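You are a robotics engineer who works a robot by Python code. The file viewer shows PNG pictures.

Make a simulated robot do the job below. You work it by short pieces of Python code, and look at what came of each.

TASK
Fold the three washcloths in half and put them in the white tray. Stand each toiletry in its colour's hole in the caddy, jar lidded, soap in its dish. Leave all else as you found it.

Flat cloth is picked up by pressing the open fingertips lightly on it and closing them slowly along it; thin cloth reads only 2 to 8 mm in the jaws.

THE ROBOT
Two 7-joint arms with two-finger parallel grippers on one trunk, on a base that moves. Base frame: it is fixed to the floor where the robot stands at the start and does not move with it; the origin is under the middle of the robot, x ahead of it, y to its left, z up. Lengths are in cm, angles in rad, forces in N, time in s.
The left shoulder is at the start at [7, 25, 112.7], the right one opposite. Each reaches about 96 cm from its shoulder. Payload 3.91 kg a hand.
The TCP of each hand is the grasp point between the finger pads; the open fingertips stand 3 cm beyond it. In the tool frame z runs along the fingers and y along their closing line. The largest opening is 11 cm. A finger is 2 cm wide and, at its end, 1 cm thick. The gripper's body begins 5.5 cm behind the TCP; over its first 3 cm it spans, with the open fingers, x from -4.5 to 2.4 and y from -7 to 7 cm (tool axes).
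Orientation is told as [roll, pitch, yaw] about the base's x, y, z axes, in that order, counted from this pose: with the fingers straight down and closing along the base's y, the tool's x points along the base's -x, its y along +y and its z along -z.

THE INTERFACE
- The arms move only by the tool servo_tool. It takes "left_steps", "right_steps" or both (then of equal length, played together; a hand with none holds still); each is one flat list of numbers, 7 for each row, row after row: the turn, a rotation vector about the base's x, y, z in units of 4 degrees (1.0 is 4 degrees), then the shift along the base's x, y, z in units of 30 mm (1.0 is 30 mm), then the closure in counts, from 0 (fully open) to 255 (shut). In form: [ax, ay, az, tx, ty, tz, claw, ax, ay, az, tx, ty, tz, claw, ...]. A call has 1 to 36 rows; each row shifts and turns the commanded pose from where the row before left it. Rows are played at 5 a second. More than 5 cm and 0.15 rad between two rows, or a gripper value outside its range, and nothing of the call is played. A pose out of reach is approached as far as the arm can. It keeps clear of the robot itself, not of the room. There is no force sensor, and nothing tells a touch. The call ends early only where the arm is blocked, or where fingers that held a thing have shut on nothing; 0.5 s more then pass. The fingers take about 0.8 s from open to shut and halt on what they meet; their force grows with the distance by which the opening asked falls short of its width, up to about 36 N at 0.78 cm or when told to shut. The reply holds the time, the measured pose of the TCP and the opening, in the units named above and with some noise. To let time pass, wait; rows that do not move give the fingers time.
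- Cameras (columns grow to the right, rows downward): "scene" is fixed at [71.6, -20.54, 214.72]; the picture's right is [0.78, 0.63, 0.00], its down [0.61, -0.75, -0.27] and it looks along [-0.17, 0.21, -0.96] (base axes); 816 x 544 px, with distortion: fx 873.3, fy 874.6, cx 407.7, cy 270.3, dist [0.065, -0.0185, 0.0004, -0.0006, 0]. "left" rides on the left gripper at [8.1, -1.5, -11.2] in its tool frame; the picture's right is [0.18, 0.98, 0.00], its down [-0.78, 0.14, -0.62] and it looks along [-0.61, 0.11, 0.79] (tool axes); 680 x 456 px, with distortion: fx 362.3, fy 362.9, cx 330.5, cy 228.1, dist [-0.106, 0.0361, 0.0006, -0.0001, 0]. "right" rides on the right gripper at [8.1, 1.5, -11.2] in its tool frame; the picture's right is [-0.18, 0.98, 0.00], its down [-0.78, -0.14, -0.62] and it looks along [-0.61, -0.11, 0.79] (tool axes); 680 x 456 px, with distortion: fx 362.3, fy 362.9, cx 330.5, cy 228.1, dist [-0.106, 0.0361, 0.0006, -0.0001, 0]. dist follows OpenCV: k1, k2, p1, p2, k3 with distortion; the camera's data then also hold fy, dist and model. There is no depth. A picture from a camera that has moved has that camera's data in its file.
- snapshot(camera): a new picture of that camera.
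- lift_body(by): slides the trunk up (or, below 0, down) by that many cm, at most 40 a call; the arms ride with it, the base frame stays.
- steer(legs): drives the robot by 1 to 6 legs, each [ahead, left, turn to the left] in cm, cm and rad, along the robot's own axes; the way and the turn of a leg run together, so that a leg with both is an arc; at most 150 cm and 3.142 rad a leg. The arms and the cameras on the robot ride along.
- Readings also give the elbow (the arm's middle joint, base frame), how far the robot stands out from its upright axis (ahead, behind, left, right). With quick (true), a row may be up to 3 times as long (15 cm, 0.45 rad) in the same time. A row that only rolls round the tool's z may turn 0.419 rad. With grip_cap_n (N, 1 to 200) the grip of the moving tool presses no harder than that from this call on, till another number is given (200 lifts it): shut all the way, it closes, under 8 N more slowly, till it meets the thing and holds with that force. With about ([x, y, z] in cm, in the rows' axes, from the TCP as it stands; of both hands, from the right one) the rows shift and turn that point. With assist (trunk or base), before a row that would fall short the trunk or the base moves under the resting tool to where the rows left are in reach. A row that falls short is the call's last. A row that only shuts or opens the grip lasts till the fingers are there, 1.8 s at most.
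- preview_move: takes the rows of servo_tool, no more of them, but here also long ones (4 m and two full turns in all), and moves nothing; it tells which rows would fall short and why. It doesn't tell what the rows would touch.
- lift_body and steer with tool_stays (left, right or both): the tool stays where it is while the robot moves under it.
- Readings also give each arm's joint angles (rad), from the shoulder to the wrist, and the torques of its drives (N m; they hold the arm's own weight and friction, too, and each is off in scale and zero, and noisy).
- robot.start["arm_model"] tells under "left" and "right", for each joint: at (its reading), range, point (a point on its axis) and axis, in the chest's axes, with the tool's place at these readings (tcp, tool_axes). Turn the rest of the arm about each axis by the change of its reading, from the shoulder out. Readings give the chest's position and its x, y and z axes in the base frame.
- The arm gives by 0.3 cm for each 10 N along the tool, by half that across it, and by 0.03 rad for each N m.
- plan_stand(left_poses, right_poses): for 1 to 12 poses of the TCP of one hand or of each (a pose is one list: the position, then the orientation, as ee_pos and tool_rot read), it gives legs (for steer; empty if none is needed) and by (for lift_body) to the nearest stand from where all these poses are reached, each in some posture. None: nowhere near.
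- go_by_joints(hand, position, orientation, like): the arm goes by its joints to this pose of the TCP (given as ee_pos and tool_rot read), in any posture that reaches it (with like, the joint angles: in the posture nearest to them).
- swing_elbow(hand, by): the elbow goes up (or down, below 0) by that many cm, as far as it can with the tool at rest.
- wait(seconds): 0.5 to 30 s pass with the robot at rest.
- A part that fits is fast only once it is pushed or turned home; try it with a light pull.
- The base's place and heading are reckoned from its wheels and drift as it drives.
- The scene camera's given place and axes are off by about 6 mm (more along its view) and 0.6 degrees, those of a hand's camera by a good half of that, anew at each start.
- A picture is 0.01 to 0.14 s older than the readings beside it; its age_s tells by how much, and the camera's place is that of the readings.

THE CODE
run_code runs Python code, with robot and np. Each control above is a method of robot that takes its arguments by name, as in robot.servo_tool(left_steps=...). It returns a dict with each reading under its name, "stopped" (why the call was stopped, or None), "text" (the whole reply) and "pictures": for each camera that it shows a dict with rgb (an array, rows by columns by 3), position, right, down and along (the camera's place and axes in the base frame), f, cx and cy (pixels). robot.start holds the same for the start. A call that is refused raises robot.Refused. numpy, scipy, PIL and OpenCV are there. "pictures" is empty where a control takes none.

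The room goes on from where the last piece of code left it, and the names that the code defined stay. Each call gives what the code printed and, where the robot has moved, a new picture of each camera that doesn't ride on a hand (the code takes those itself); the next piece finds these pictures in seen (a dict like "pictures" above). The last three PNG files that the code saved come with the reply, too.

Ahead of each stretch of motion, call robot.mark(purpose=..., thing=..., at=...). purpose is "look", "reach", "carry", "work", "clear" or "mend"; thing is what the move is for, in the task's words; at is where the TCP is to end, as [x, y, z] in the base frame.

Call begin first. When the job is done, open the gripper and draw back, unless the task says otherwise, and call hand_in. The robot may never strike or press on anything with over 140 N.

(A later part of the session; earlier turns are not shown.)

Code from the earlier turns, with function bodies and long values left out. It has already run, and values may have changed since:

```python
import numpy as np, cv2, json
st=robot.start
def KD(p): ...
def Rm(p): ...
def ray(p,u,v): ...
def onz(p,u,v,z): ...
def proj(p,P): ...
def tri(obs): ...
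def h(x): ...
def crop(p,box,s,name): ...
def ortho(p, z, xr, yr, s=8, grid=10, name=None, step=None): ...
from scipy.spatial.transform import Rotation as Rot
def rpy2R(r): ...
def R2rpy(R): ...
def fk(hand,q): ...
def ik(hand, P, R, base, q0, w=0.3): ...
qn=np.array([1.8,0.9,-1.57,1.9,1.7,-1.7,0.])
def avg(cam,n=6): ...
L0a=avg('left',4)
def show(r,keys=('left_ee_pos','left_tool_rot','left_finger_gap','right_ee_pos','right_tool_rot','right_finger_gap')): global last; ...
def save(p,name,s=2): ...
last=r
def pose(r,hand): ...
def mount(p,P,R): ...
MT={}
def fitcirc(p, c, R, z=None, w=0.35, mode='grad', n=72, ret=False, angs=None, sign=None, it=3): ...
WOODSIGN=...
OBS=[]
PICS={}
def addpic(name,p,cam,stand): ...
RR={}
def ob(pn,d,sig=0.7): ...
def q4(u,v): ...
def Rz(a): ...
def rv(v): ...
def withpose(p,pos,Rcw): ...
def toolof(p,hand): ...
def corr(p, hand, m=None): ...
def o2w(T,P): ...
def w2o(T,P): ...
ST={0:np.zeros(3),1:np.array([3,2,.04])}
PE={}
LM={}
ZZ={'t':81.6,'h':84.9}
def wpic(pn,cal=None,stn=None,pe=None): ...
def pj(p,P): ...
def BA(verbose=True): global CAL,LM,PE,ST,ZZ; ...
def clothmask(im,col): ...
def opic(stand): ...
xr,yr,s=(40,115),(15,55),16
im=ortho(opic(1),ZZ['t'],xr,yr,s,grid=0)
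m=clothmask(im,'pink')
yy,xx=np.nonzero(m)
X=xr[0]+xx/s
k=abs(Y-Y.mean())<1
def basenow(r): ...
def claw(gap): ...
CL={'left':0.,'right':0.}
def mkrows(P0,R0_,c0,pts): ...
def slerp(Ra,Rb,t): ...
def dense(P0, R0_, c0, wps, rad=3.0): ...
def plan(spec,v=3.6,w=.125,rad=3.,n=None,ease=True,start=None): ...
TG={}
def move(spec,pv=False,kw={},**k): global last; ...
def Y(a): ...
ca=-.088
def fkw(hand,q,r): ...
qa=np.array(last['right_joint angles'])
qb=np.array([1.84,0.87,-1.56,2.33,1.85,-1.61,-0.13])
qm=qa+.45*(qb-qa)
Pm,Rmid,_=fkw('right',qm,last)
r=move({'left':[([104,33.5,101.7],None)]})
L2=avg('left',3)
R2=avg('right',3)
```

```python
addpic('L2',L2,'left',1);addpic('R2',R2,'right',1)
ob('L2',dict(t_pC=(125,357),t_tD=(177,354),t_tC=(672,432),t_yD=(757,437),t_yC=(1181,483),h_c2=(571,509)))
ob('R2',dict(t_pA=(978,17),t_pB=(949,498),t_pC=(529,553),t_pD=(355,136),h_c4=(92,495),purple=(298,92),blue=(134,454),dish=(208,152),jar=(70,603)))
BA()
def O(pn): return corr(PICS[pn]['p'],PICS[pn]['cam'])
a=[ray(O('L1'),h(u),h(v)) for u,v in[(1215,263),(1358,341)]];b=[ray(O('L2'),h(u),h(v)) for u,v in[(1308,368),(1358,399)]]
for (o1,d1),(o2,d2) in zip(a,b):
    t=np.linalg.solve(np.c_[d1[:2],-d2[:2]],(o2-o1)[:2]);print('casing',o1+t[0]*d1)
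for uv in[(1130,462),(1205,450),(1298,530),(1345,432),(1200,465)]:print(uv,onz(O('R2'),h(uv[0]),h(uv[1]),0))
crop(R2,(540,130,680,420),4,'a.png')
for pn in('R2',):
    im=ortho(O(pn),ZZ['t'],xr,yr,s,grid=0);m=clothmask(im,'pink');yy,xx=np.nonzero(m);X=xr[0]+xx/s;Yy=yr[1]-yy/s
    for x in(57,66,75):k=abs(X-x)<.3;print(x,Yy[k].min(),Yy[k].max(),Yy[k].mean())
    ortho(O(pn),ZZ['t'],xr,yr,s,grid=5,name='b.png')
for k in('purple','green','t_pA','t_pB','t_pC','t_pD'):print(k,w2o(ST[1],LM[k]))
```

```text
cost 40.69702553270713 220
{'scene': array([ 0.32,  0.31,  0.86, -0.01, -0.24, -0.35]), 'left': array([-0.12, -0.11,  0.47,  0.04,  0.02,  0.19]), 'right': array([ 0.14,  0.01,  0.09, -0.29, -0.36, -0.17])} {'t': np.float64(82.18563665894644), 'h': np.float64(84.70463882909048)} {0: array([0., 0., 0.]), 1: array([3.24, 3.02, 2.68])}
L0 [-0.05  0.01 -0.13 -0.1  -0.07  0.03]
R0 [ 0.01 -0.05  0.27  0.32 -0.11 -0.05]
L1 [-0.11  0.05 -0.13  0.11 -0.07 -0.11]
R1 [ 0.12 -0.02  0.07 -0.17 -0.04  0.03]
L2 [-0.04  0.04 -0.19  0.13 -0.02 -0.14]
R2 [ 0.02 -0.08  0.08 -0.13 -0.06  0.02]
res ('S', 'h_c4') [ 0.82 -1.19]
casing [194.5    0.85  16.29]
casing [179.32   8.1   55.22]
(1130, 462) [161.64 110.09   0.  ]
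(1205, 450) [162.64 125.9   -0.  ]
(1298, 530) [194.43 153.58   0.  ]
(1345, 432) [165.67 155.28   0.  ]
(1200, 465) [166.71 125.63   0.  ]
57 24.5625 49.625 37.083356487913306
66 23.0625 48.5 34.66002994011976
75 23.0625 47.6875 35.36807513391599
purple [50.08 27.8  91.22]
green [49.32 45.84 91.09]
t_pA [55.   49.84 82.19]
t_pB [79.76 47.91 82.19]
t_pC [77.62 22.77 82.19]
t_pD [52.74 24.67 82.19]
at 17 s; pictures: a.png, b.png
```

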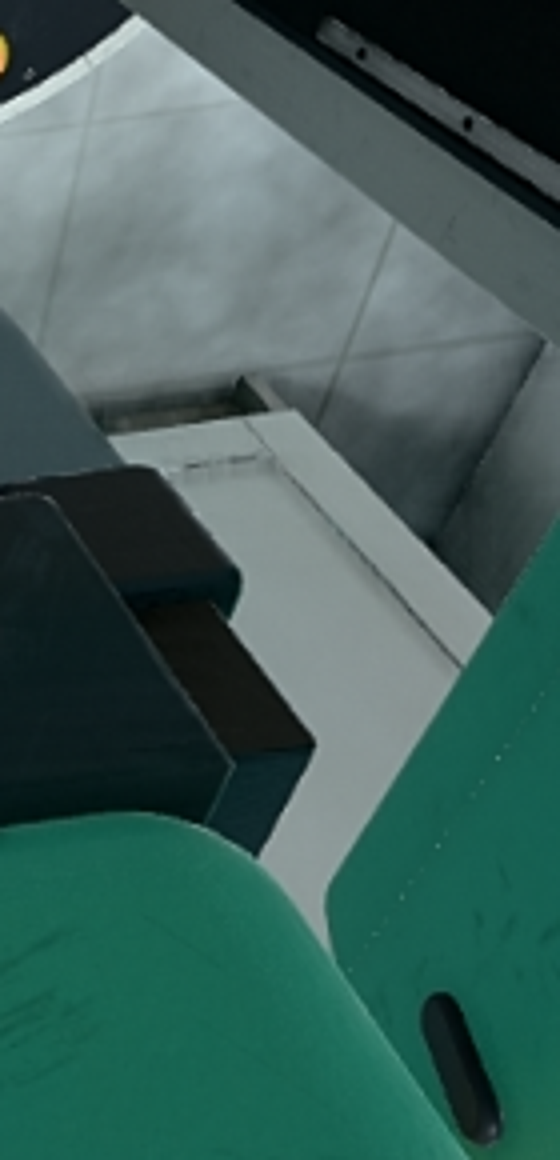

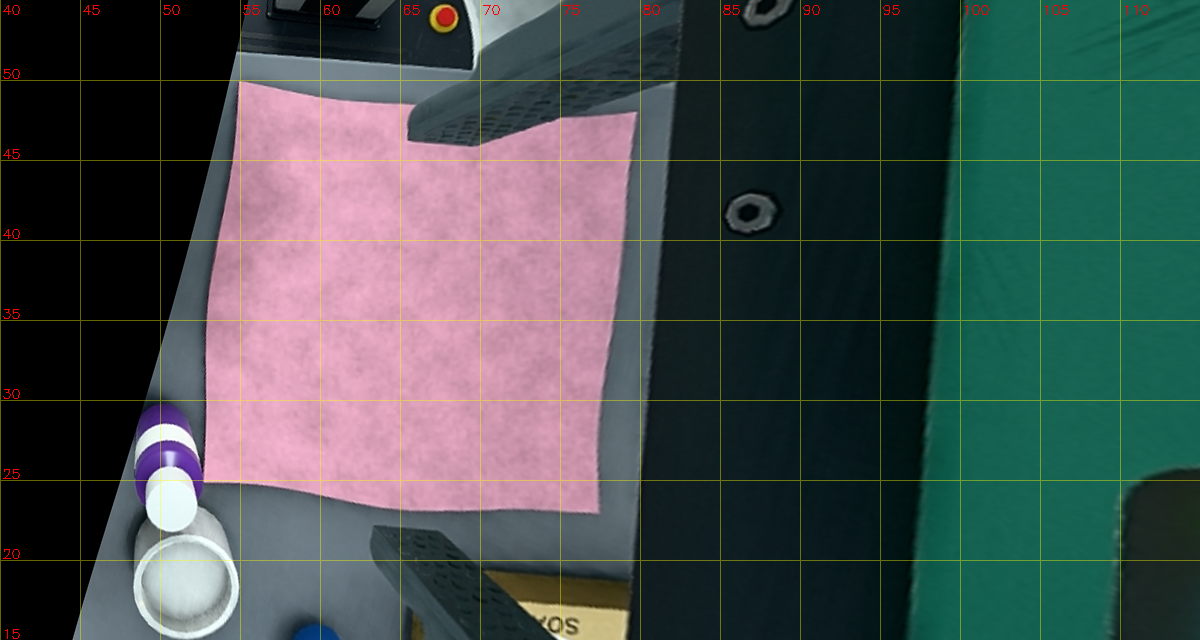

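```python
def onx(p,u,v,x):
    o,d=ray(p,u,v);return o+d*(x-o[0])/d[0]
for uv in[(1245,690),(1245,735),(1322,590),(1240,760),(1205,590),(1135,475)]:print('R2',uv,onx(O('R2'),h(uv[0]),h(uv[1]),159))
for uv in[(1358,25),(1358,200),(1358,330),(1358,700)]:print('L1',uv,onx(O('L1'),h(uv[0]),h(uv[1]),156),onx(O('L1'),h(uv[0]),h(uv[1]),190))
for uv in[(1358,240),(1358,330)]:print('L2',uv,onx(O('L2'),h(uv[0]),h(uv[1]),156),onx(O('L2'),h(uv[0]),h(uv[1]),190))
print(last['left_elbow'],last['stands out'])
# what would the left camera see if the hand were yawed?
def campic(hand,P,R):
    t,Rc=MT[hand];return withpose(L0a,np.array(P)+R@t,R@Rc)
for yaw in(-1.676,-1.3,-1.0,-0.7):
    q=campic('left',[100,34,101.7],Y(yaw));print(yaw,[onx(q,u,v,157)[1:] for u,v in[(679,150),(679,250),(679,370),(620,370),(620,300),(560,250)]])
for b in[(100,72,-1.645,112.6),(106,72,-1.645,112.6),(95,76,-1.3,112.6)]:
  print(b)
  for nm,cx_,cy_,z in [('teal',94,34,85),('yellow',123,31.5,85),('tray far',119,-4,90),('tray near',119,8,87)]:
    for hand,dx,yaw in(('left',9,np.pi-.07),('right',-9,-.07)):
        print(nm,hand,*ik(hand,[cx_+dx,cy_-.07*dx,z],Y(yaw),b,qn))
```

```text
R2 (1245, 690) [159.   100.19  54.81]
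R2 (1245, 735) [159.    96.25  61.49]
R2 (1322, 590) [159.   121.08  40.28]
R2 (1240, 760) [159.    93.59  64.85]
R2 (1205, 590) [159.   104.68  36.1 ]
R2 (1135, 475) [159.   107.51   6.51]
L1 (1358, 25) [156.    32.54  61.65] [190.    31.63  23.03]
L1 (1358, 200) [156.    23.78  69.06] [190.    16.22  36.07]
L1 (1358, 330) [156.    17.41  74.4 ] [190.     5.01  45.45]
L1 (1358, 700) [156.     0.23  89.3 ] [190.   -25.22  71.67]
L2 (1358, 240) [156.    27.43  63.49] [190.    18.28  31.89]
L2 (1358, 330) [156.    22.26  67.83] [190.     9.79  39.02]
[138.81, 45.68, 116.3] [46.0, 29.0, 69.0, 62.0]
-1.676 [array([23.07, 62.44]), array([10.87, 72.9 ]), array([-3.08, 85.26]), array([-12.82,  79.56]), array([-3.5 , 70.76]), array([-8.01, 51.49])]
-1.3 [array([44.77, 62.46]), array([33.97, 75.67]), array([23.31, 89.05]), array([16.75, 85.53]), array([23.02, 76.62]), array([19.91, 61.24])]
-1.0 [array([63.26, 57.38]), array([51.27, 74.1 ]), array([40.63, 89.28]), array([34.59, 86.6 ]), array([40.35, 77.02]), array([37.45, 62.54])]
-0.7 [array([87.4 , 45.65]), array([71.31, 68.85]), array([58.62, 87.5 ]), array([52.  , 85.43]), array([58.31, 74.36]), array([55.09, 59.58])]
(100, 72, -1.645, 112.6)
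teal left [ 1.4   0.51 -1.67  2.22  1.34 -1.52  0.16] 0.0 [139.43  26.99 106.48]
teal right [ 1.39  0.69 -1.67  2.3   1.33 -1.51  0.04] 0.0 [ 48.17  37.63 106.82]
yellow left [ 1.39  1.37 -1.66  2.31  1.36 -1.4  -0.6 ] 0.0 [162.33  51.06 110.79]
yellow right [ 1.43 -0.1  -1.68  1.71  1.42 -1.5   0.24] 0.0 [ 77.33  27.73 106.97]
tray far left [ 1.53  0.64 -1.6   1.06  1.57 -1.51 -1.14] 0.0 [144.01  28.71 111.36]
tray far right [ 1.51 -0.38 -1.57  0.32  1.53 -1.49 -0.87] 2.13 [ 88.47  29.8  110.67]
tray near left [ 1.49  0.9  -1.62  1.59  1.52 -1.45 -0.87] 0.0 [152.31  34.99 110.43]
tray near right [ 1.48 -0.12 -1.62  1.04  1.51 -1.49 -0.41] 0.0 [ 78.29  27.58 108.95]
(106, 72, -1.645, 112.6)
teal left [ 1.41  0.34 -1.67  2.11  1.36 -1.52  0.21] 0.0 [139.01  24.96 106.47]
teal right [ 1.39  0.88 -1.66  2.33  1.33 -1.49 -0.1 ] 0.0 [ 49.07  42.93 107.61]
yellow left [ 1.39  1.21 -1.66  2.34  1.34 -1.43 -0.42] 0.0 [165.75  45.11 109.66]
yellow right [ 1.43  0.06 -1.68  1.86  1.4  -1.51  0.24] 0.0 [ 77.3   27.78 106.76]
tray far left [ 1.53  0.55 -1.6   1.07  1.57 -1.51 -1.05] 0.0 [146.93  27.14 111.3 ]
tray far right [ 1.52 -0.31 -1.58  0.32  1.55 -1.53 -0.94] 0.0 [ 91.94  28.95 110.71]
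tray near left [ 1.49  0.79 -1.62  1.6   1.51 -1.46 -0.76] 0.0 [155.16  32.24 110.19]
tray near right [ 1.48  0.03 -1.62  1.19  1.51 -1.49 -0.41] 0.0 [ 78.22  27.45 109.08]
(95, 76, -1.3, 112.6)
teal left [ 1.43  0.26 -1.66  1.93  1.4  -1.5  -0.23] 0.0 [139.11  41.15 106.99]
teal right [ 1.38  0.97 -1.66  2.39  1.31 -1.48  0.21] 0.0 [ 48.28  31.44 107.83]
yellow left [ 1.44  0.88 -1.64  1.92  1.44 -1.44 -0.86] 0.0 [156.36  58.32 109.1 ]
yellow right [ 1.44  0.18 -1.65  1.76  1.42 -1.49  0.36] 0.0 [ 78.08  23.62 107.25]
tray far left [ 1.52 -0.13 -1.57  0.1   1.55 -1.46 -1.68] 3.57 [124.33  36.44 110.82]
tray far right [ 1.52 -0.05 -1.59  0.41  1.56 -1.52 -0.77] 0.0 [ 86.92  25.57 110.77]
tray near left [ 1.49  0.31 -1.61  0.99  1.54 -1.48 -1.23] 0.0 [141.01  41.89 109.5 ]
tray near right [ 1.49  0.23 -1.61  1.18  1.52 -1.48 -0.28] 0.0 [ 76.07  23.16 109.33]
at 17 s; pictures: none, as the robot has not moved
```

```python
YL,YR=Y(np.pi+ca),Y(ca)
PL,PR=np.array([75,35.25,86.3]),np.array([57,36.95,86.3])
up=lambda P,d:np.array(P,float)+[0,0,d]
spec={'left':[(up(PL,8),YL,claw(5)),(PL,YL,claw(5))],'right':[(up(PR,8),YR,claw(5)),(PR,YR,claw(5))]}
r=move(spec,pv=True,v=[3.6,2.5])
if 'every row' in r['text']:
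    robot.mark(purpose='reach',thing='pink washcloth',at=[75,35.25,85])
    r=move(spec,v=[3.6,2.5]);print(r['left_joint torques'],r['right_joint torques'],r['chest position'])
    L3=avg('left',2);R3=avg('right',2);save(L3,'left.png');save(R3,'right.png')
```

```text
17 rows every row is in reach
left 17 rows t 21.8 at [75.01 35.33 86.39] err [0.01 0.08 0.09] rot err [-0.13 -0.16 -0.26] gap 5.08 stopped None
right 17 rows t 21.8 at [56.99 36.9  86.24] err [-0.01 -0.05 -0.06] rot err [ 0.49 -0.27 -0.06] gap 5.11 stopped None
{"left joints allow a turn about the tool's z of": [3.142, -2.793], "right joints allow a turn about the tool's z of": [3.142, -2.793]}
[18.59, -0.38, 9.04, 2.01, 0.04, 0.23, 0.06] [18.04, -0.36, 6.55, -0.02, 0.17, -0.29, 0.13] [79.2, 73.34, 112.63]
at 22 s; pictures: scene, left.png, right.png
```

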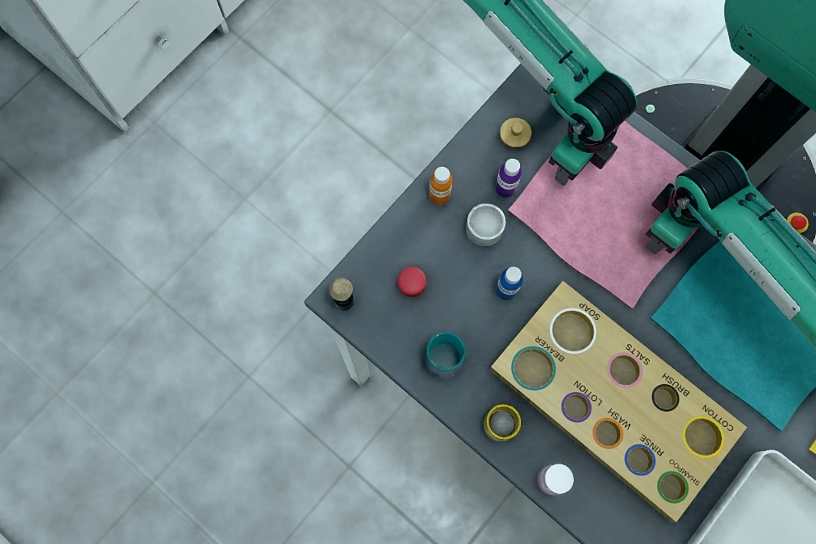

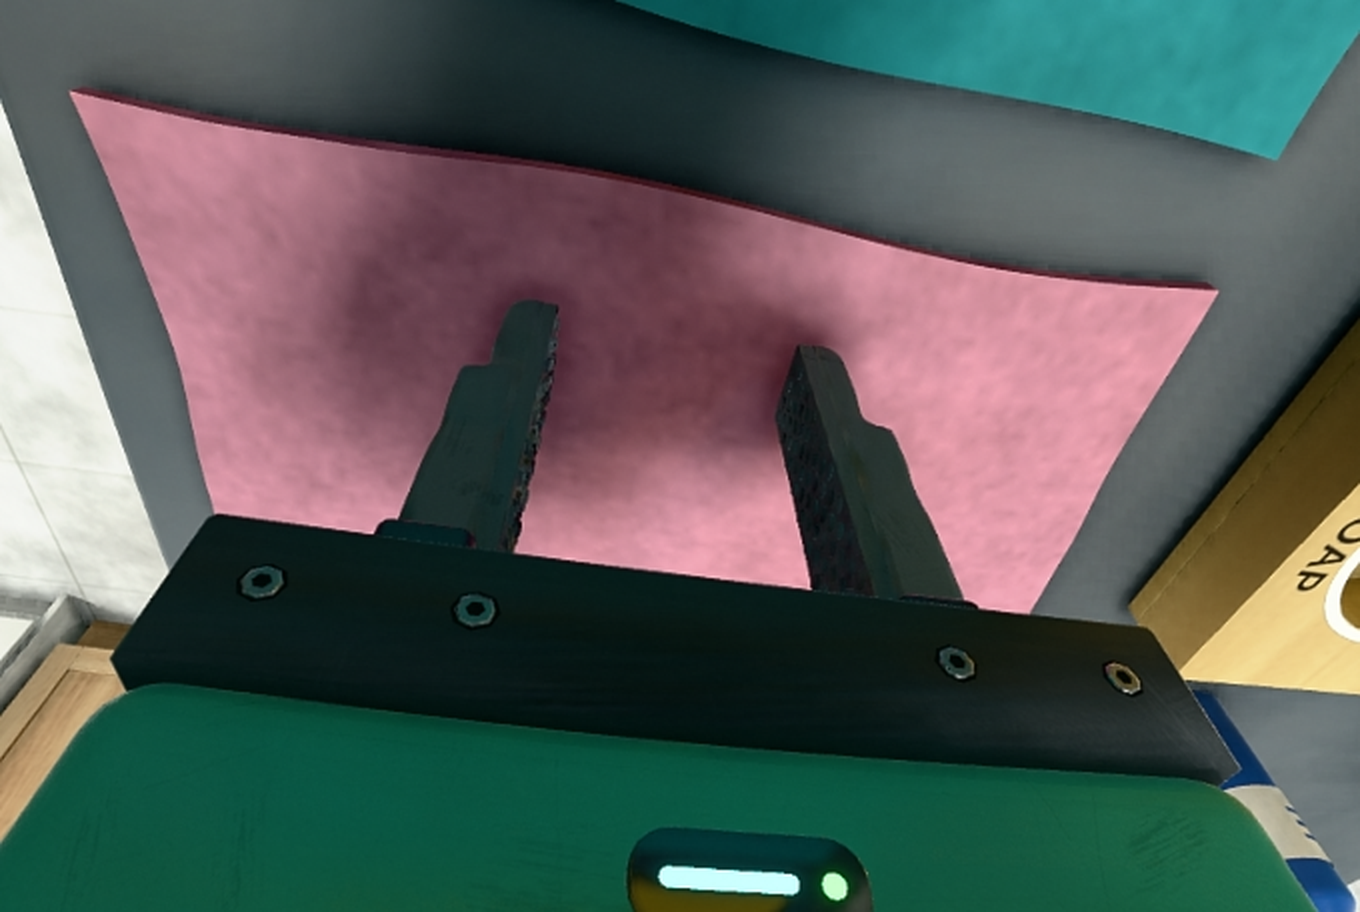

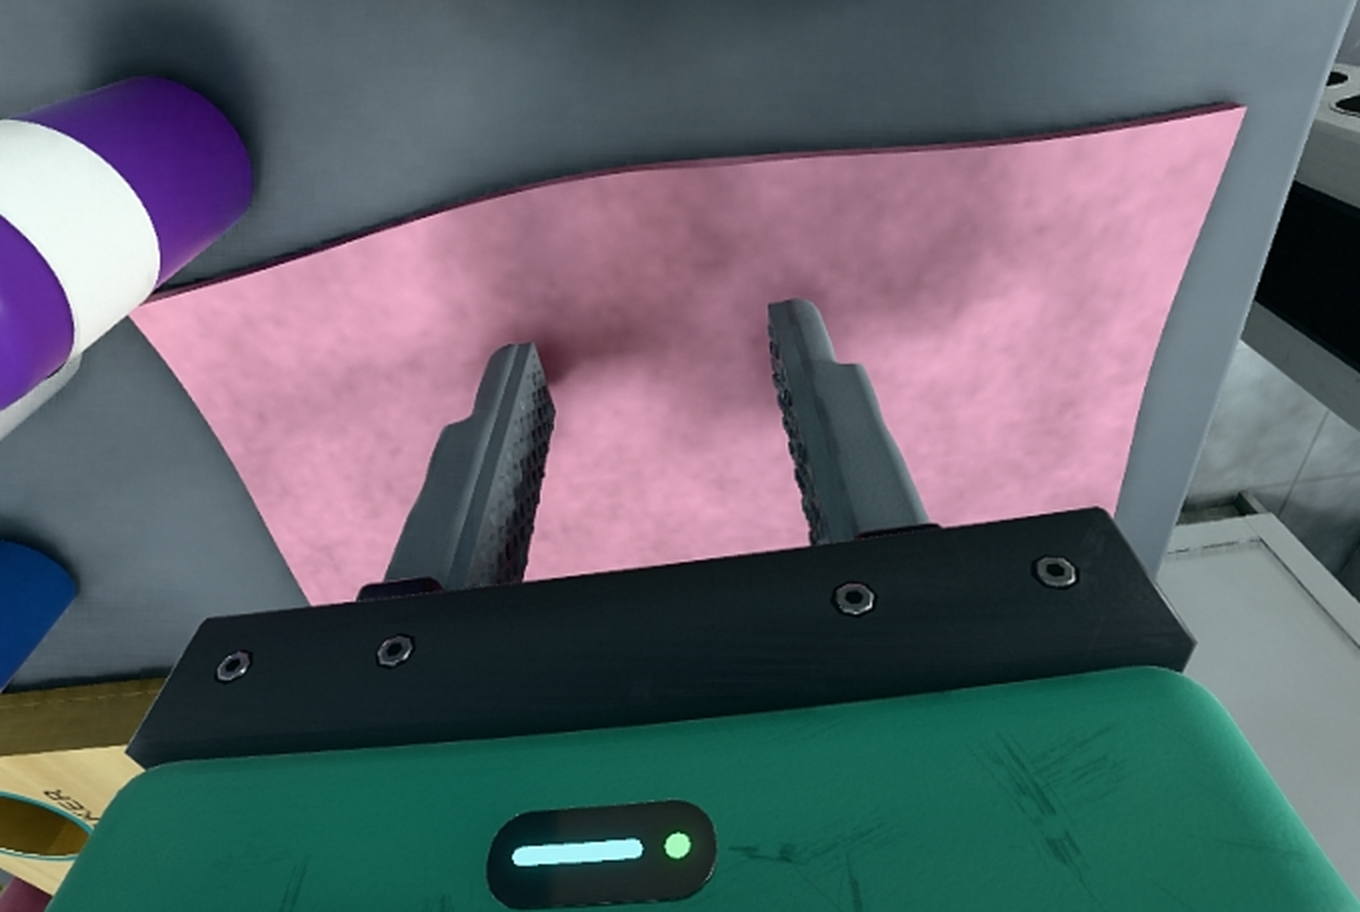

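```python
addpic('L3',L3,'left',1);addpic('R3',R3,'right',1)
ob('L3',dict(t_pB=(70,92),t_pC=(1218,293),t_tD=(1277,159)))
ob('R3',dict(t_pA=(1246,108),t_pD=(128,313)),0.9)
BA()
for pn,hd in(('L3','left'),('R3','right')):
    P,R=toolof(PICS[pn]['p'],hd);print(pn,P,'fingertips above cloth',P[2]-3+PE[pn][2]-ZZ['t'])
for pn,uv in(('L3',[(70,92),(1218,293)]),('R3',[(1246,108),(128,313)])):
    print(pn,[onz(O(pn),h(u),h(v),ZZ['t']-PE[pn][2]) for u,v in uv])
rs=[robot.snapshot(camera='left') for i in range(3)];print(rs[0].keys())
```

```text
cost 43.0888366607272 242
{'scene': array([ 0.32,  0.33,  0.86, -0.03, -0.23, -0.36]), 'left': array([-0.13, -0.11,  0.46,  0.08,  0.05,  0.17]), 'right': array([ 0.15,  0.02,  0.08, -0.28, -0.35, -0.13])} {'t': np.float64(82.17107064365025), 'h': np.float64(84.69302402012457)} {0: array([0., 0., 0.]), 1: array([3.28, 3.02, 2.68])}
L0 [-0.05  0.01 -0.14 -0.09 -0.06  0.02]
R0 [ 0.01 -0.05  0.26  0.31 -0.1  -0.03]
L1 [-0.13  0.04 -0.14  0.12 -0.08 -0.14]
R1 [ 0.08 -0.02  0.06 -0.18 -0.03  0.06]
L2 [-0.06  0.04 -0.19  0.12 -0.02 -0.17]
R2 [-0.   -0.08  0.06 -0.14 -0.04  0.04]
L3 [ 0.13  0.18 -0.02  0.16 -0.07  0.06]
R3 [-0.02 -0.14  0.08 -0.06 -0.01 -0.17]
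res ('S', 'h_c4') [ 0.82 -1.19]
L3 [74.96 35.22 86.49] fingertips above cloth 1.298035634116772
R3 [56.98 36.79 86.18] fingertips above cloth 1.0895206807976763
L3 [array([79.59, 47.65, 82.19]), array([77.35, 22.49, 82.19])]
R3 [array([54.94, 50.02, 82.09]), array([52.77, 24.86, 82.09])]
dict_keys(['stopped', 'text', 'taken', 'pictures'])
at 22 s; pictures: none, as the robot has not moved
```

```python
def cmd(*hs): return {hd:(TG[hd][0],TG[hd][1]) for hd in hs}
def jac(hand,r):
    q=np.array(r[hand+'_joint angles']);P0,R0_,_=fkw(hand,q,r);J=np.zeros((6,7))
    for i in range(7):
        d=q.copy();d[i]+=1e-4;P,R,_=fkw(hand,d,r);J[:3,i]=(P-P0)/100/1e-4;J[3:,i]=Rot.from_matrix(R@R0_.T).as_rotvec()/1e-4
    return J
def force(hand,r,r0):
    J=jac(hand,r)[:3];dt=np.array(r[hand+'_joint torques'])-np.array(r0[hand+'_joint torques'])
    return -np.linalg.lstsq(J.T,dt,rcond=None)[0]
r0=last
r=move({'left':[([75,35.2,84.95],YL)],'right':[([57,37,84.95],YR)]},v=.6,start=cmd('left','right'))
for hd in('left','right'):print(hd,r[hd+'_joint torques'],force(hd,r,r0))
L4=avg('left',2);R4=avg('right',2);save(L4,'left.png');save(R4,'right.png')
```

```text
left 4 rows t 23.2 at [75.   35.3  85.29] err [0.   0.1  0.34] rot err [-0.13 -0.16 -0.26] gap 4.88 stopped None
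right 4 rows t 23.2 at [57.04 36.94 85.22] err [ 0.04 -0.06  0.27] rot err [ 0.1  -0.12 -0.06] gap 4.95 stopped None
{"left joints allow a turn about the tool's z of": [3.142, -2.793], "right joints allow a turn about the tool's z of": [3.142, -2.967]}
left [15.73, -1.01, 7.41, 1.48, -0.08, 0.51, 0.07] [ 2.61 -0.38  7.81]
right [15.03, -0.7, 4.3, -0.1, -0.02, 0.01, 0.2] [-1.4  -0.47  8.53]
at 23 s; pictures: scene, left.png, right.png
```

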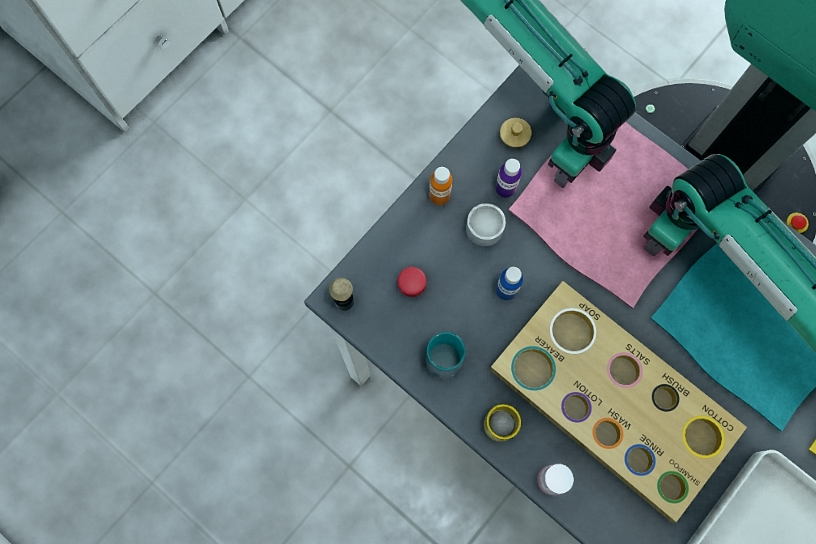

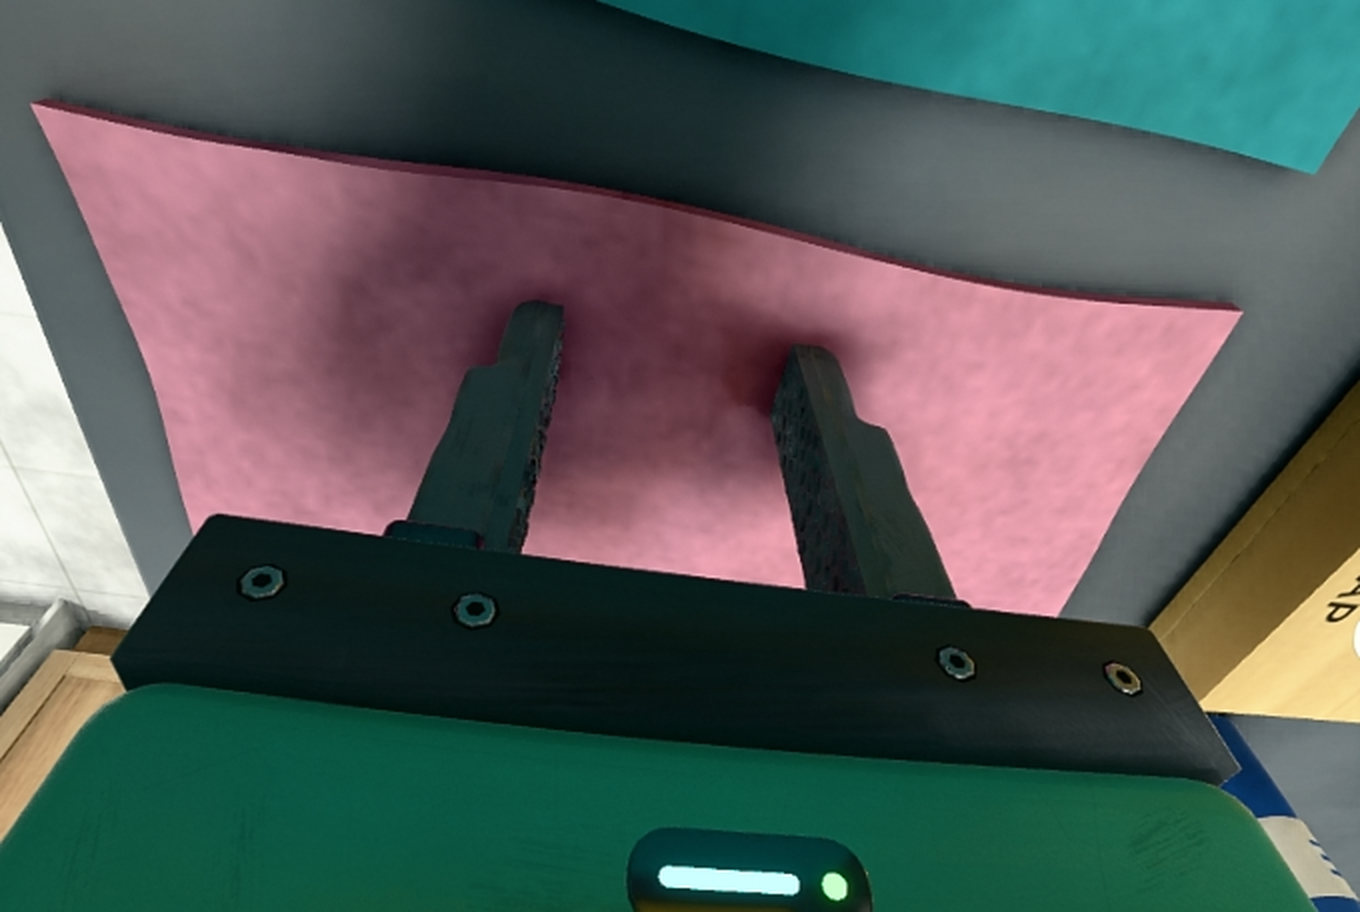

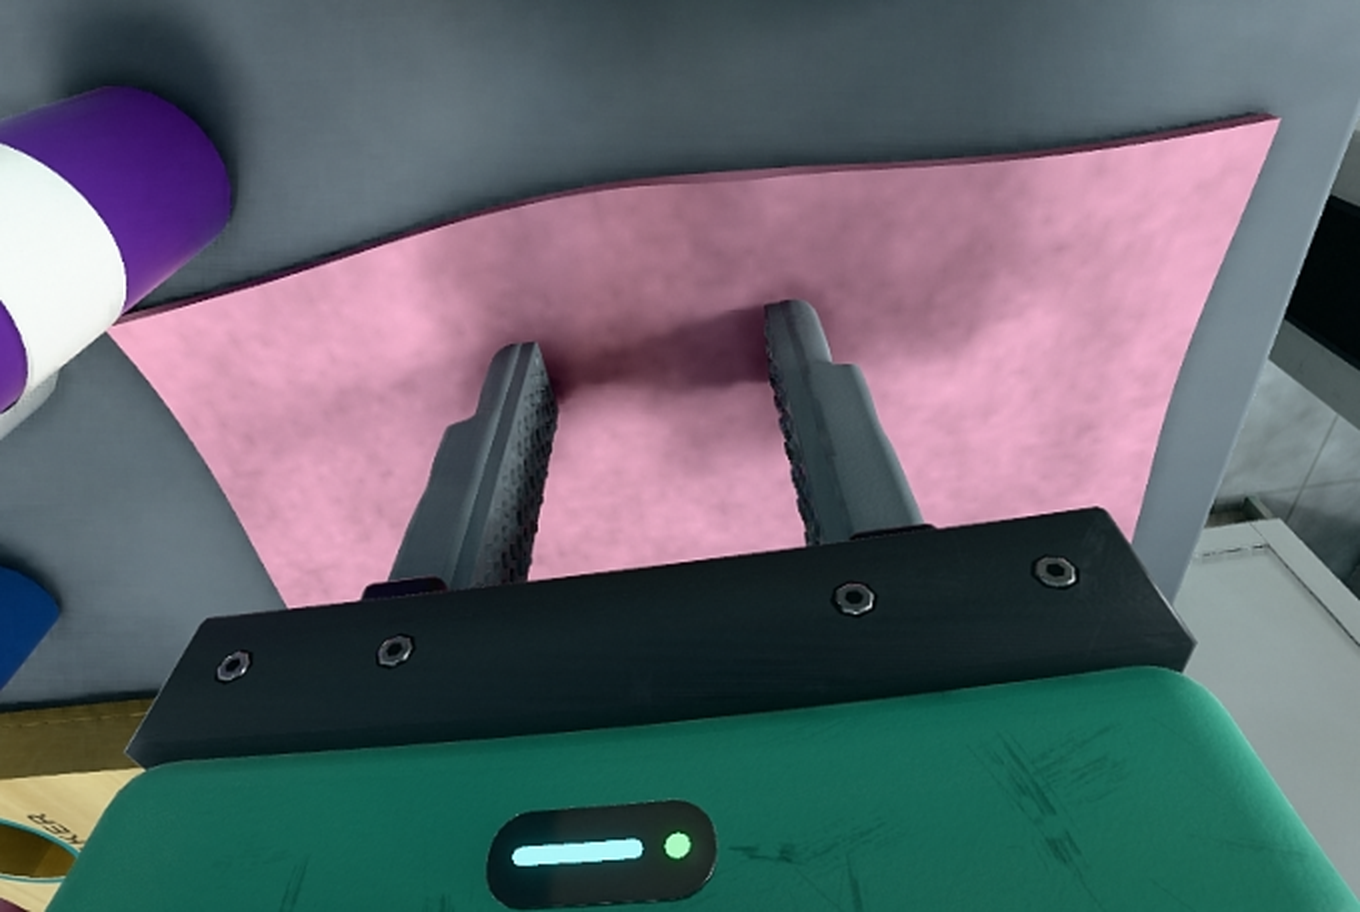

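```python
def grip(gaps,hs=('left','right'),**kw):
    global last
    rows=[]
    for g in gaps: rows+=[0,0,0,0,0,0,claw(g)]
    r=robot.servo_tool(**{hd+'_steps':rows for hd in hs},**kw);last=r
    for hd in hs: CL[hd]=claw(gaps[-1]);print(hd,'t',r['clock'],'at',r[hd+'_ee_pos'],'gap',r[hd+'_finger_gap'],'stopped',r['stopped'])
    return r
def look(n=2,s=2):
    global LL,RRp
    LL=avg('left',n);RRp=avg('right',n);save(LL,'left.png',s);save(RRp,'right.png',s);return LL,RRp
robot.mark(purpose='work',thing='pink washcloth',at=[75,35.2,85])
r=grip([4.4,3.7,3.0,2.3,1.6,0.9,0])
for hd in('left','right'):print(hd,force(hd,r,r0))
look();
```

```text
left t 30.2 at [75.02, 35.23, 85.29] gap 0.71 stopped None
right t 30.2 at [57.08, 37.0, 85.2] gap 0.44 stopped None
left [0.14 0.15 5.19]
right [1.47 2.15 6.8 ]
at 30 s; pictures: scene, left.png, right.png
```

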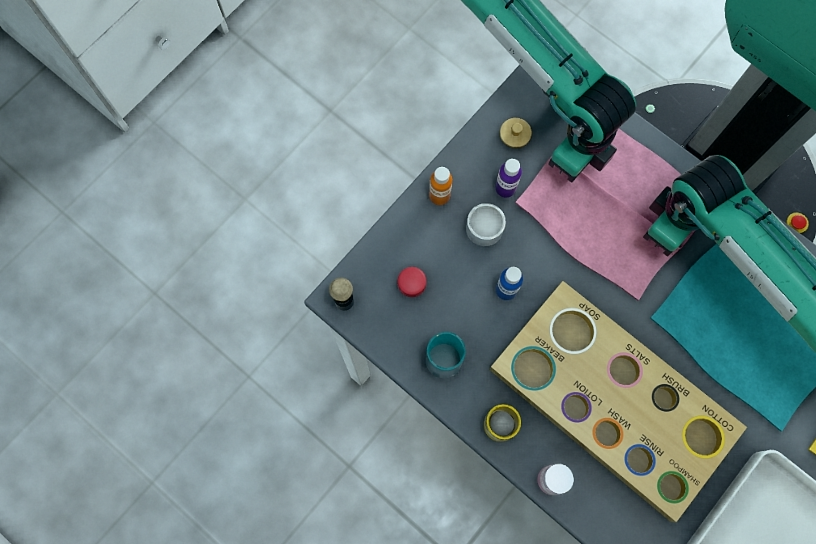

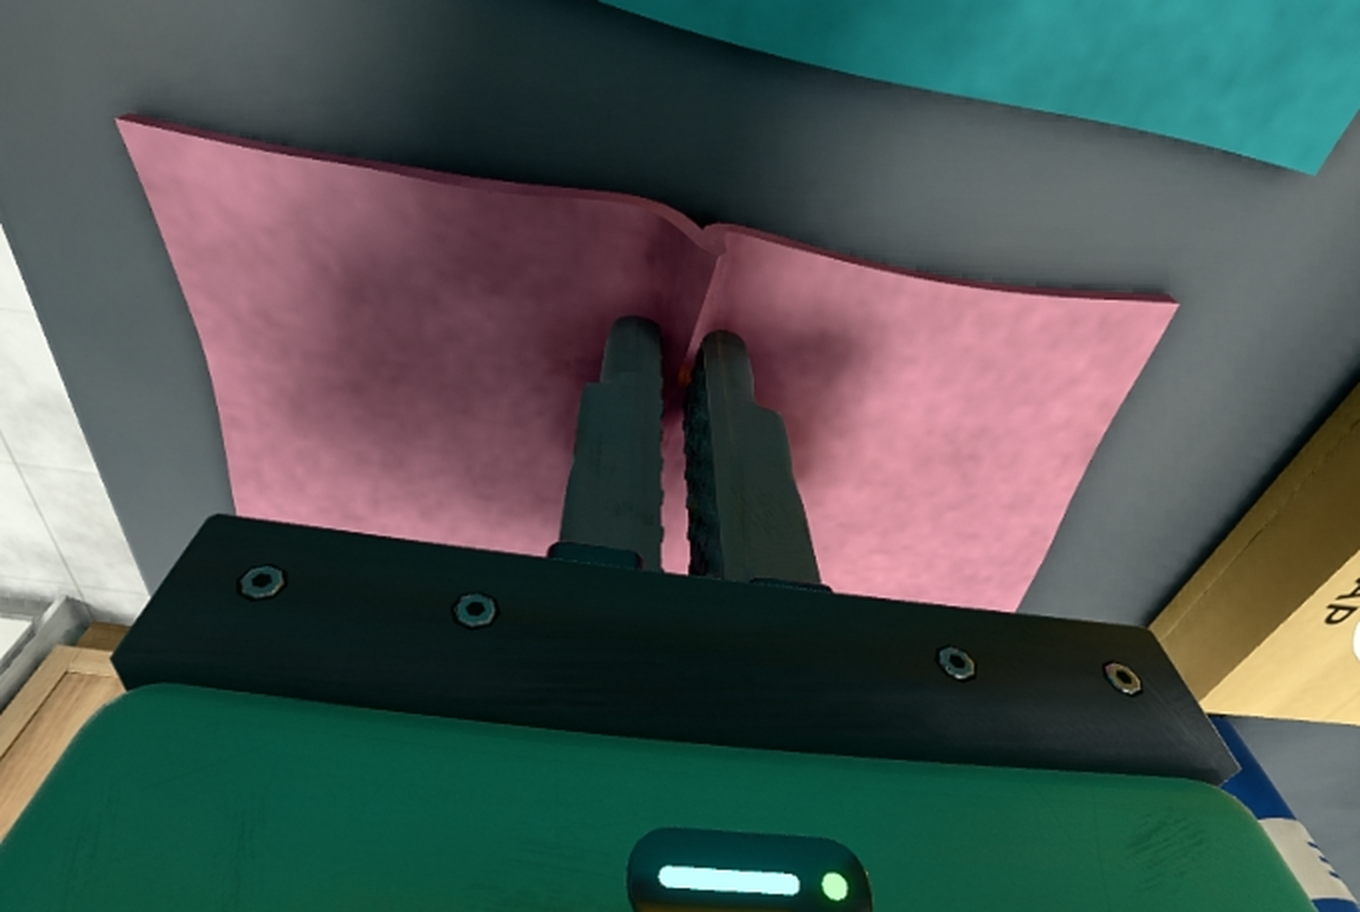

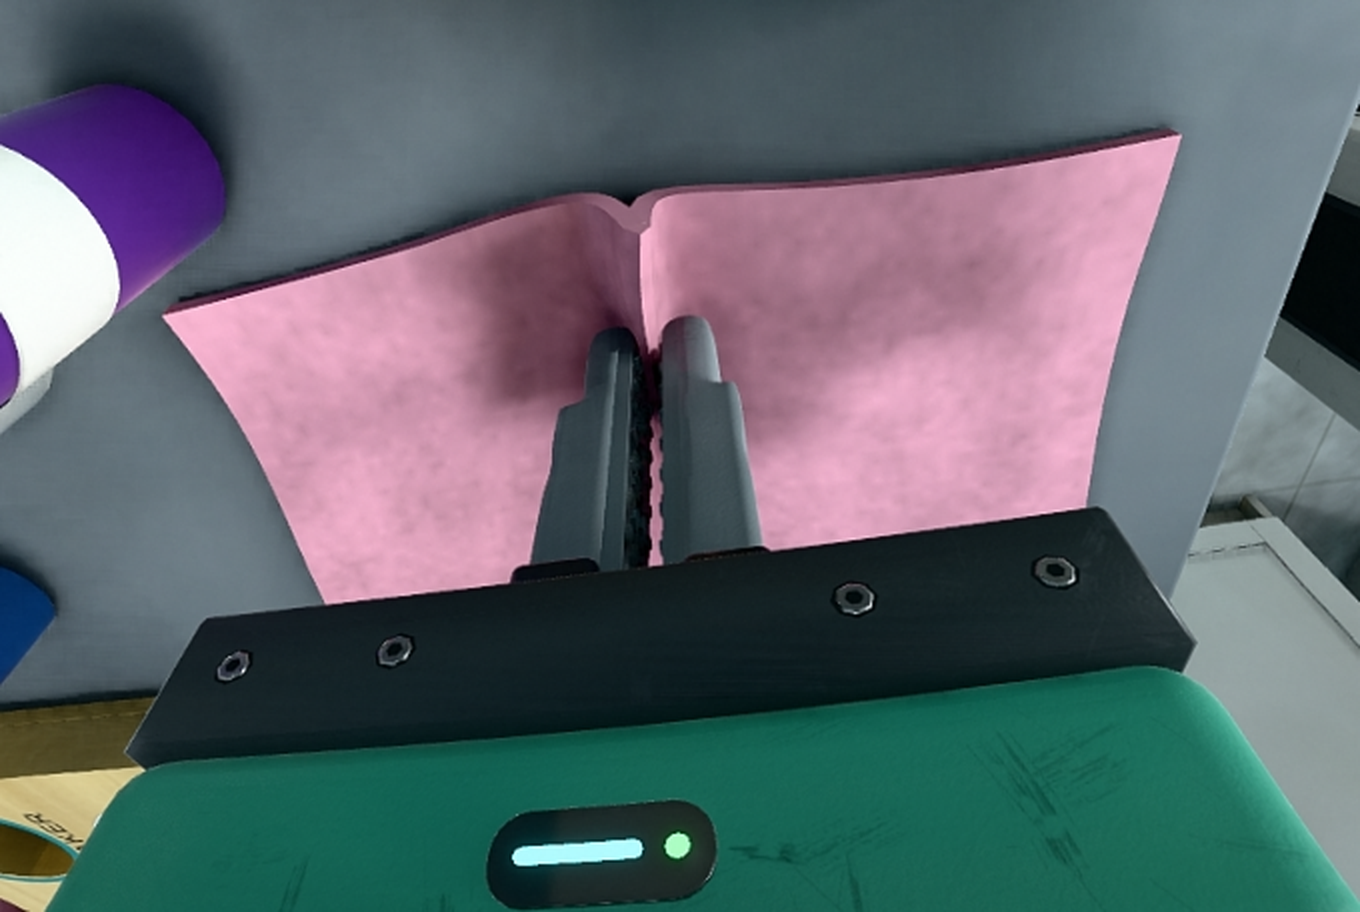

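```python
r=move({'left':[([75,35.2,102],YL)],'right':[([57,37,102],YR)]},v=1.8,start=cmd('left','right'))
look();
```

```text
left 11 rows t 32.8 at [ 74.99  35.25 102.12] err [-0.01  0.05  0.12] rot err [ 0.17 -0.02 -0.26] gap 0.41 stopped None
right 11 rows t 32.8 at [ 57.02  36.93 101.99] err [ 0.02 -0.07 -0.01] rot err [ 0.27 -0.25  0.06] gap 0.41 stopped None
{"left joints allow a turn about the tool's z of": [3.142, -3.491], "right joints allow a turn about the tool's z of": [3.142, -2.793]}
at 33 s; pictures: scene, left.png, right.png
```

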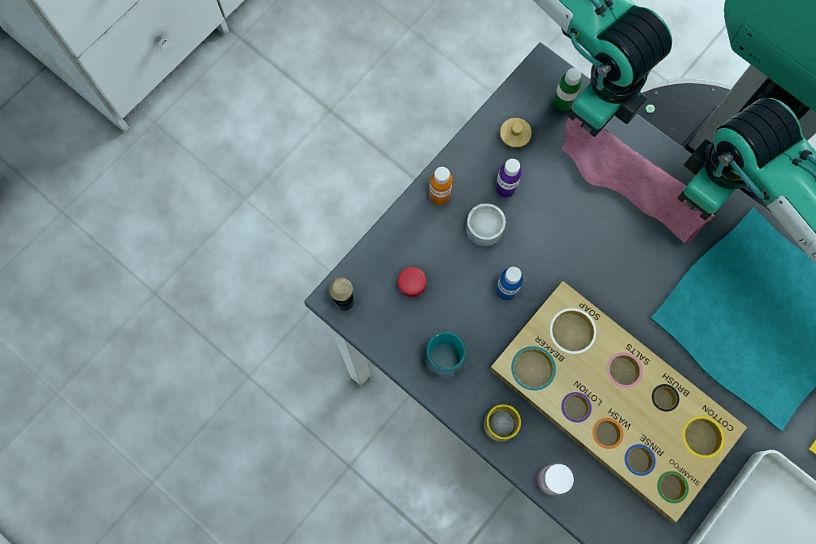

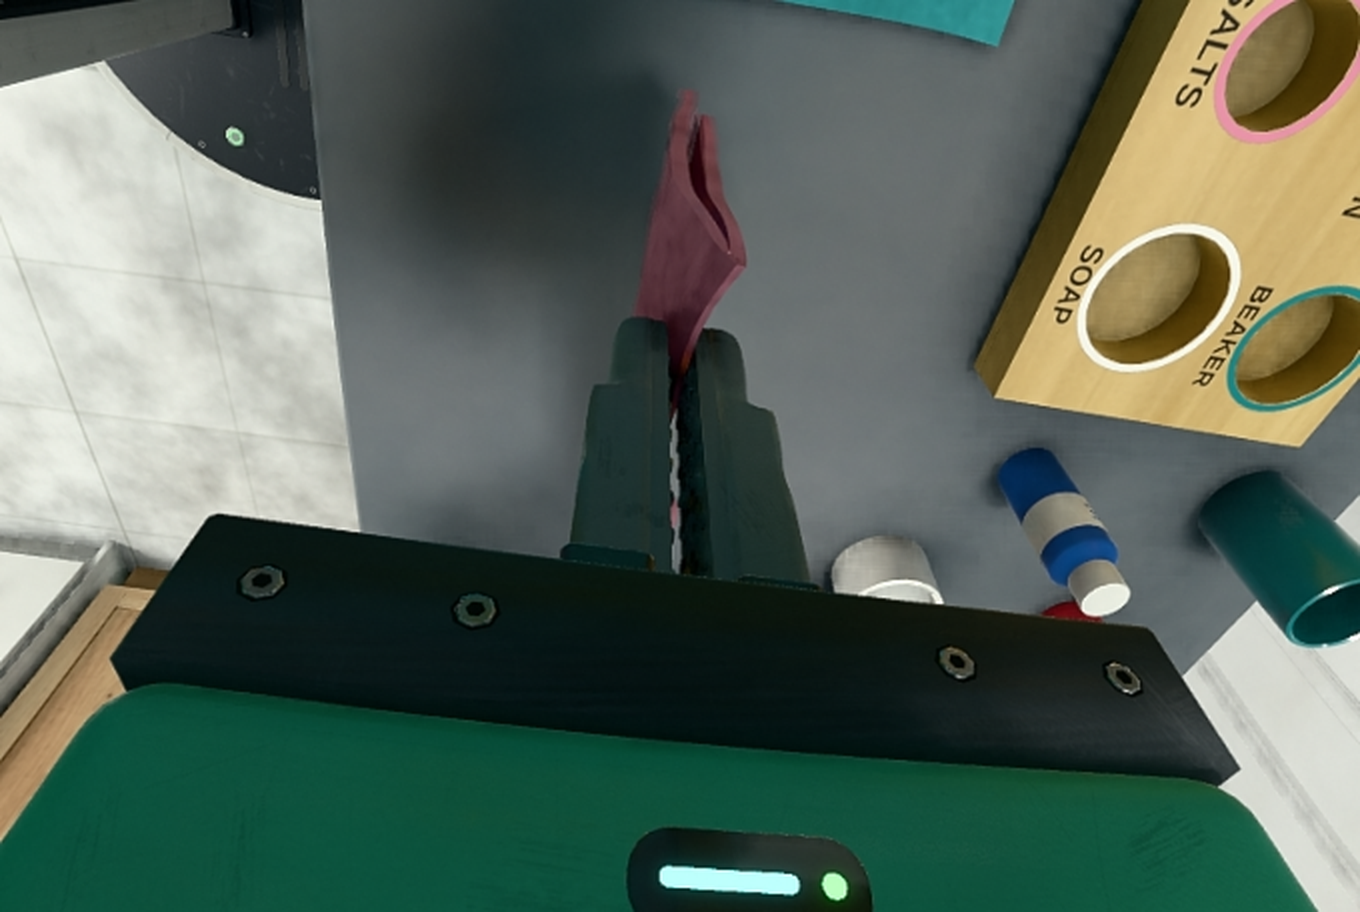

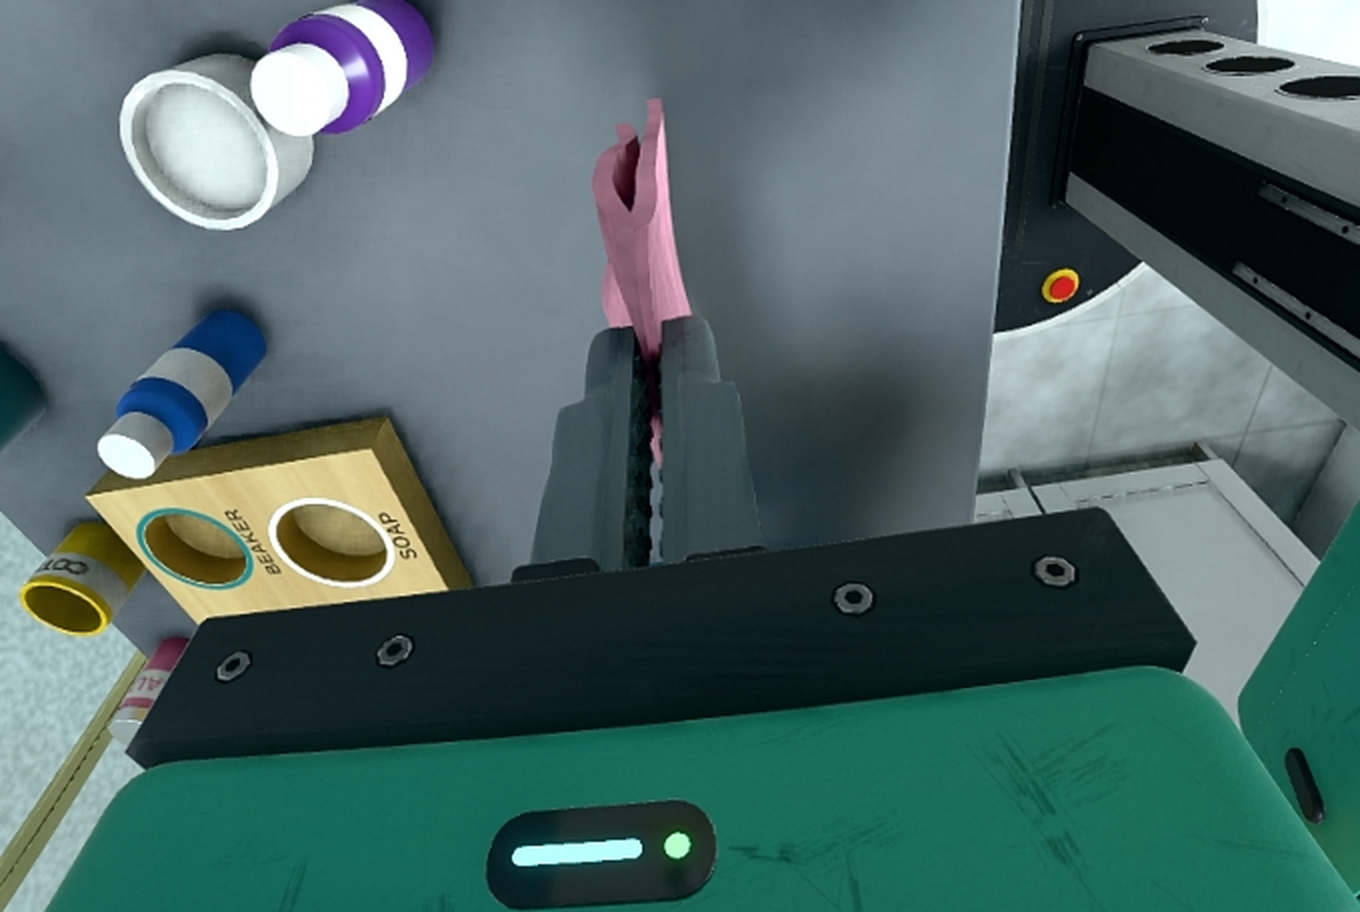

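```python
addpic('L5',LL,'left',1);addpic('R5',RRp,'right',1)
for uv in[(1012,468),(1197,443),(980,480)]:print(uv,onz(O('R5'),h(uv[0]),h(uv[1]),0))
def autorings(pn,keys,minq=.55):
    q=wpic(pn)
    for k in keys:
        c,R,s_=fitcirc(q,LM['h_'+k],RR[k]*1.005,sign=WOODSIGN[k],w=.3);print(pn,k,c-LM['h_'+k],round(R/RR[k],3),round(s_,2))
        if s_>minq:OBS.append((pn,'h_'+k,*proj(q,c)[0],0.3))
autorings('L5',['soap','salts','beaker']);autorings('R5',['soap','beaker'])
ob('L5',dict(h_c1=(996,398),h_c4=(1300,446),t_tD=(998,45),blue=(1106,598)))
ob('R5',dict(h_c1=(373,449),h_c4=(86,495),purple=(289,90),blue=(126,456),dish=(198,149),jar=(64,604)))
robot.mark(purpose='carry',thing='pink washcloth',at=[128,8,87])
r=robot.steer(legs=[[0,25,0]]);show(r);print(r['robot x, y, heading'],r['left_elbow'],r.get('cut short'))
look();
```

```text
(1012, 468) [158.13  86.01   0.  ]
(1197, 443) [162.16 125.15   0.  ]
(980, 480) [159.62  79.34  -0.  ]
L5 soap [-0.16 -0.36  0.  ] 1.012 0.96
L5 salts [-0.1  -0.31  0.  ] 1.005 0.6
L5 beaker [-0.13 -0.41  0.  ] 1.015 0.72
R5 soap [-0.1   0.28  0.  ] 0.998 0.9
R5 beaker [-0.13  0.38  0.  ] 0.996 0.88
stopped: None | t 35.2 | left_ee_pos=[99.75, 32.47, 102.07] left_tool_rot=[-0.004, 0.0, 3.054] left_finger_gap=0.41 right_ee_pos=[81.8, 34.09, 101.98] right_tool_rot=[0.003, -0.004, -0.084] right_finger_gap=0.41
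[104.18, 70.85, -1.677] [135.51, 22.7, 120.0] None
at 35 s; pictures: scene, left.png, right.png
```

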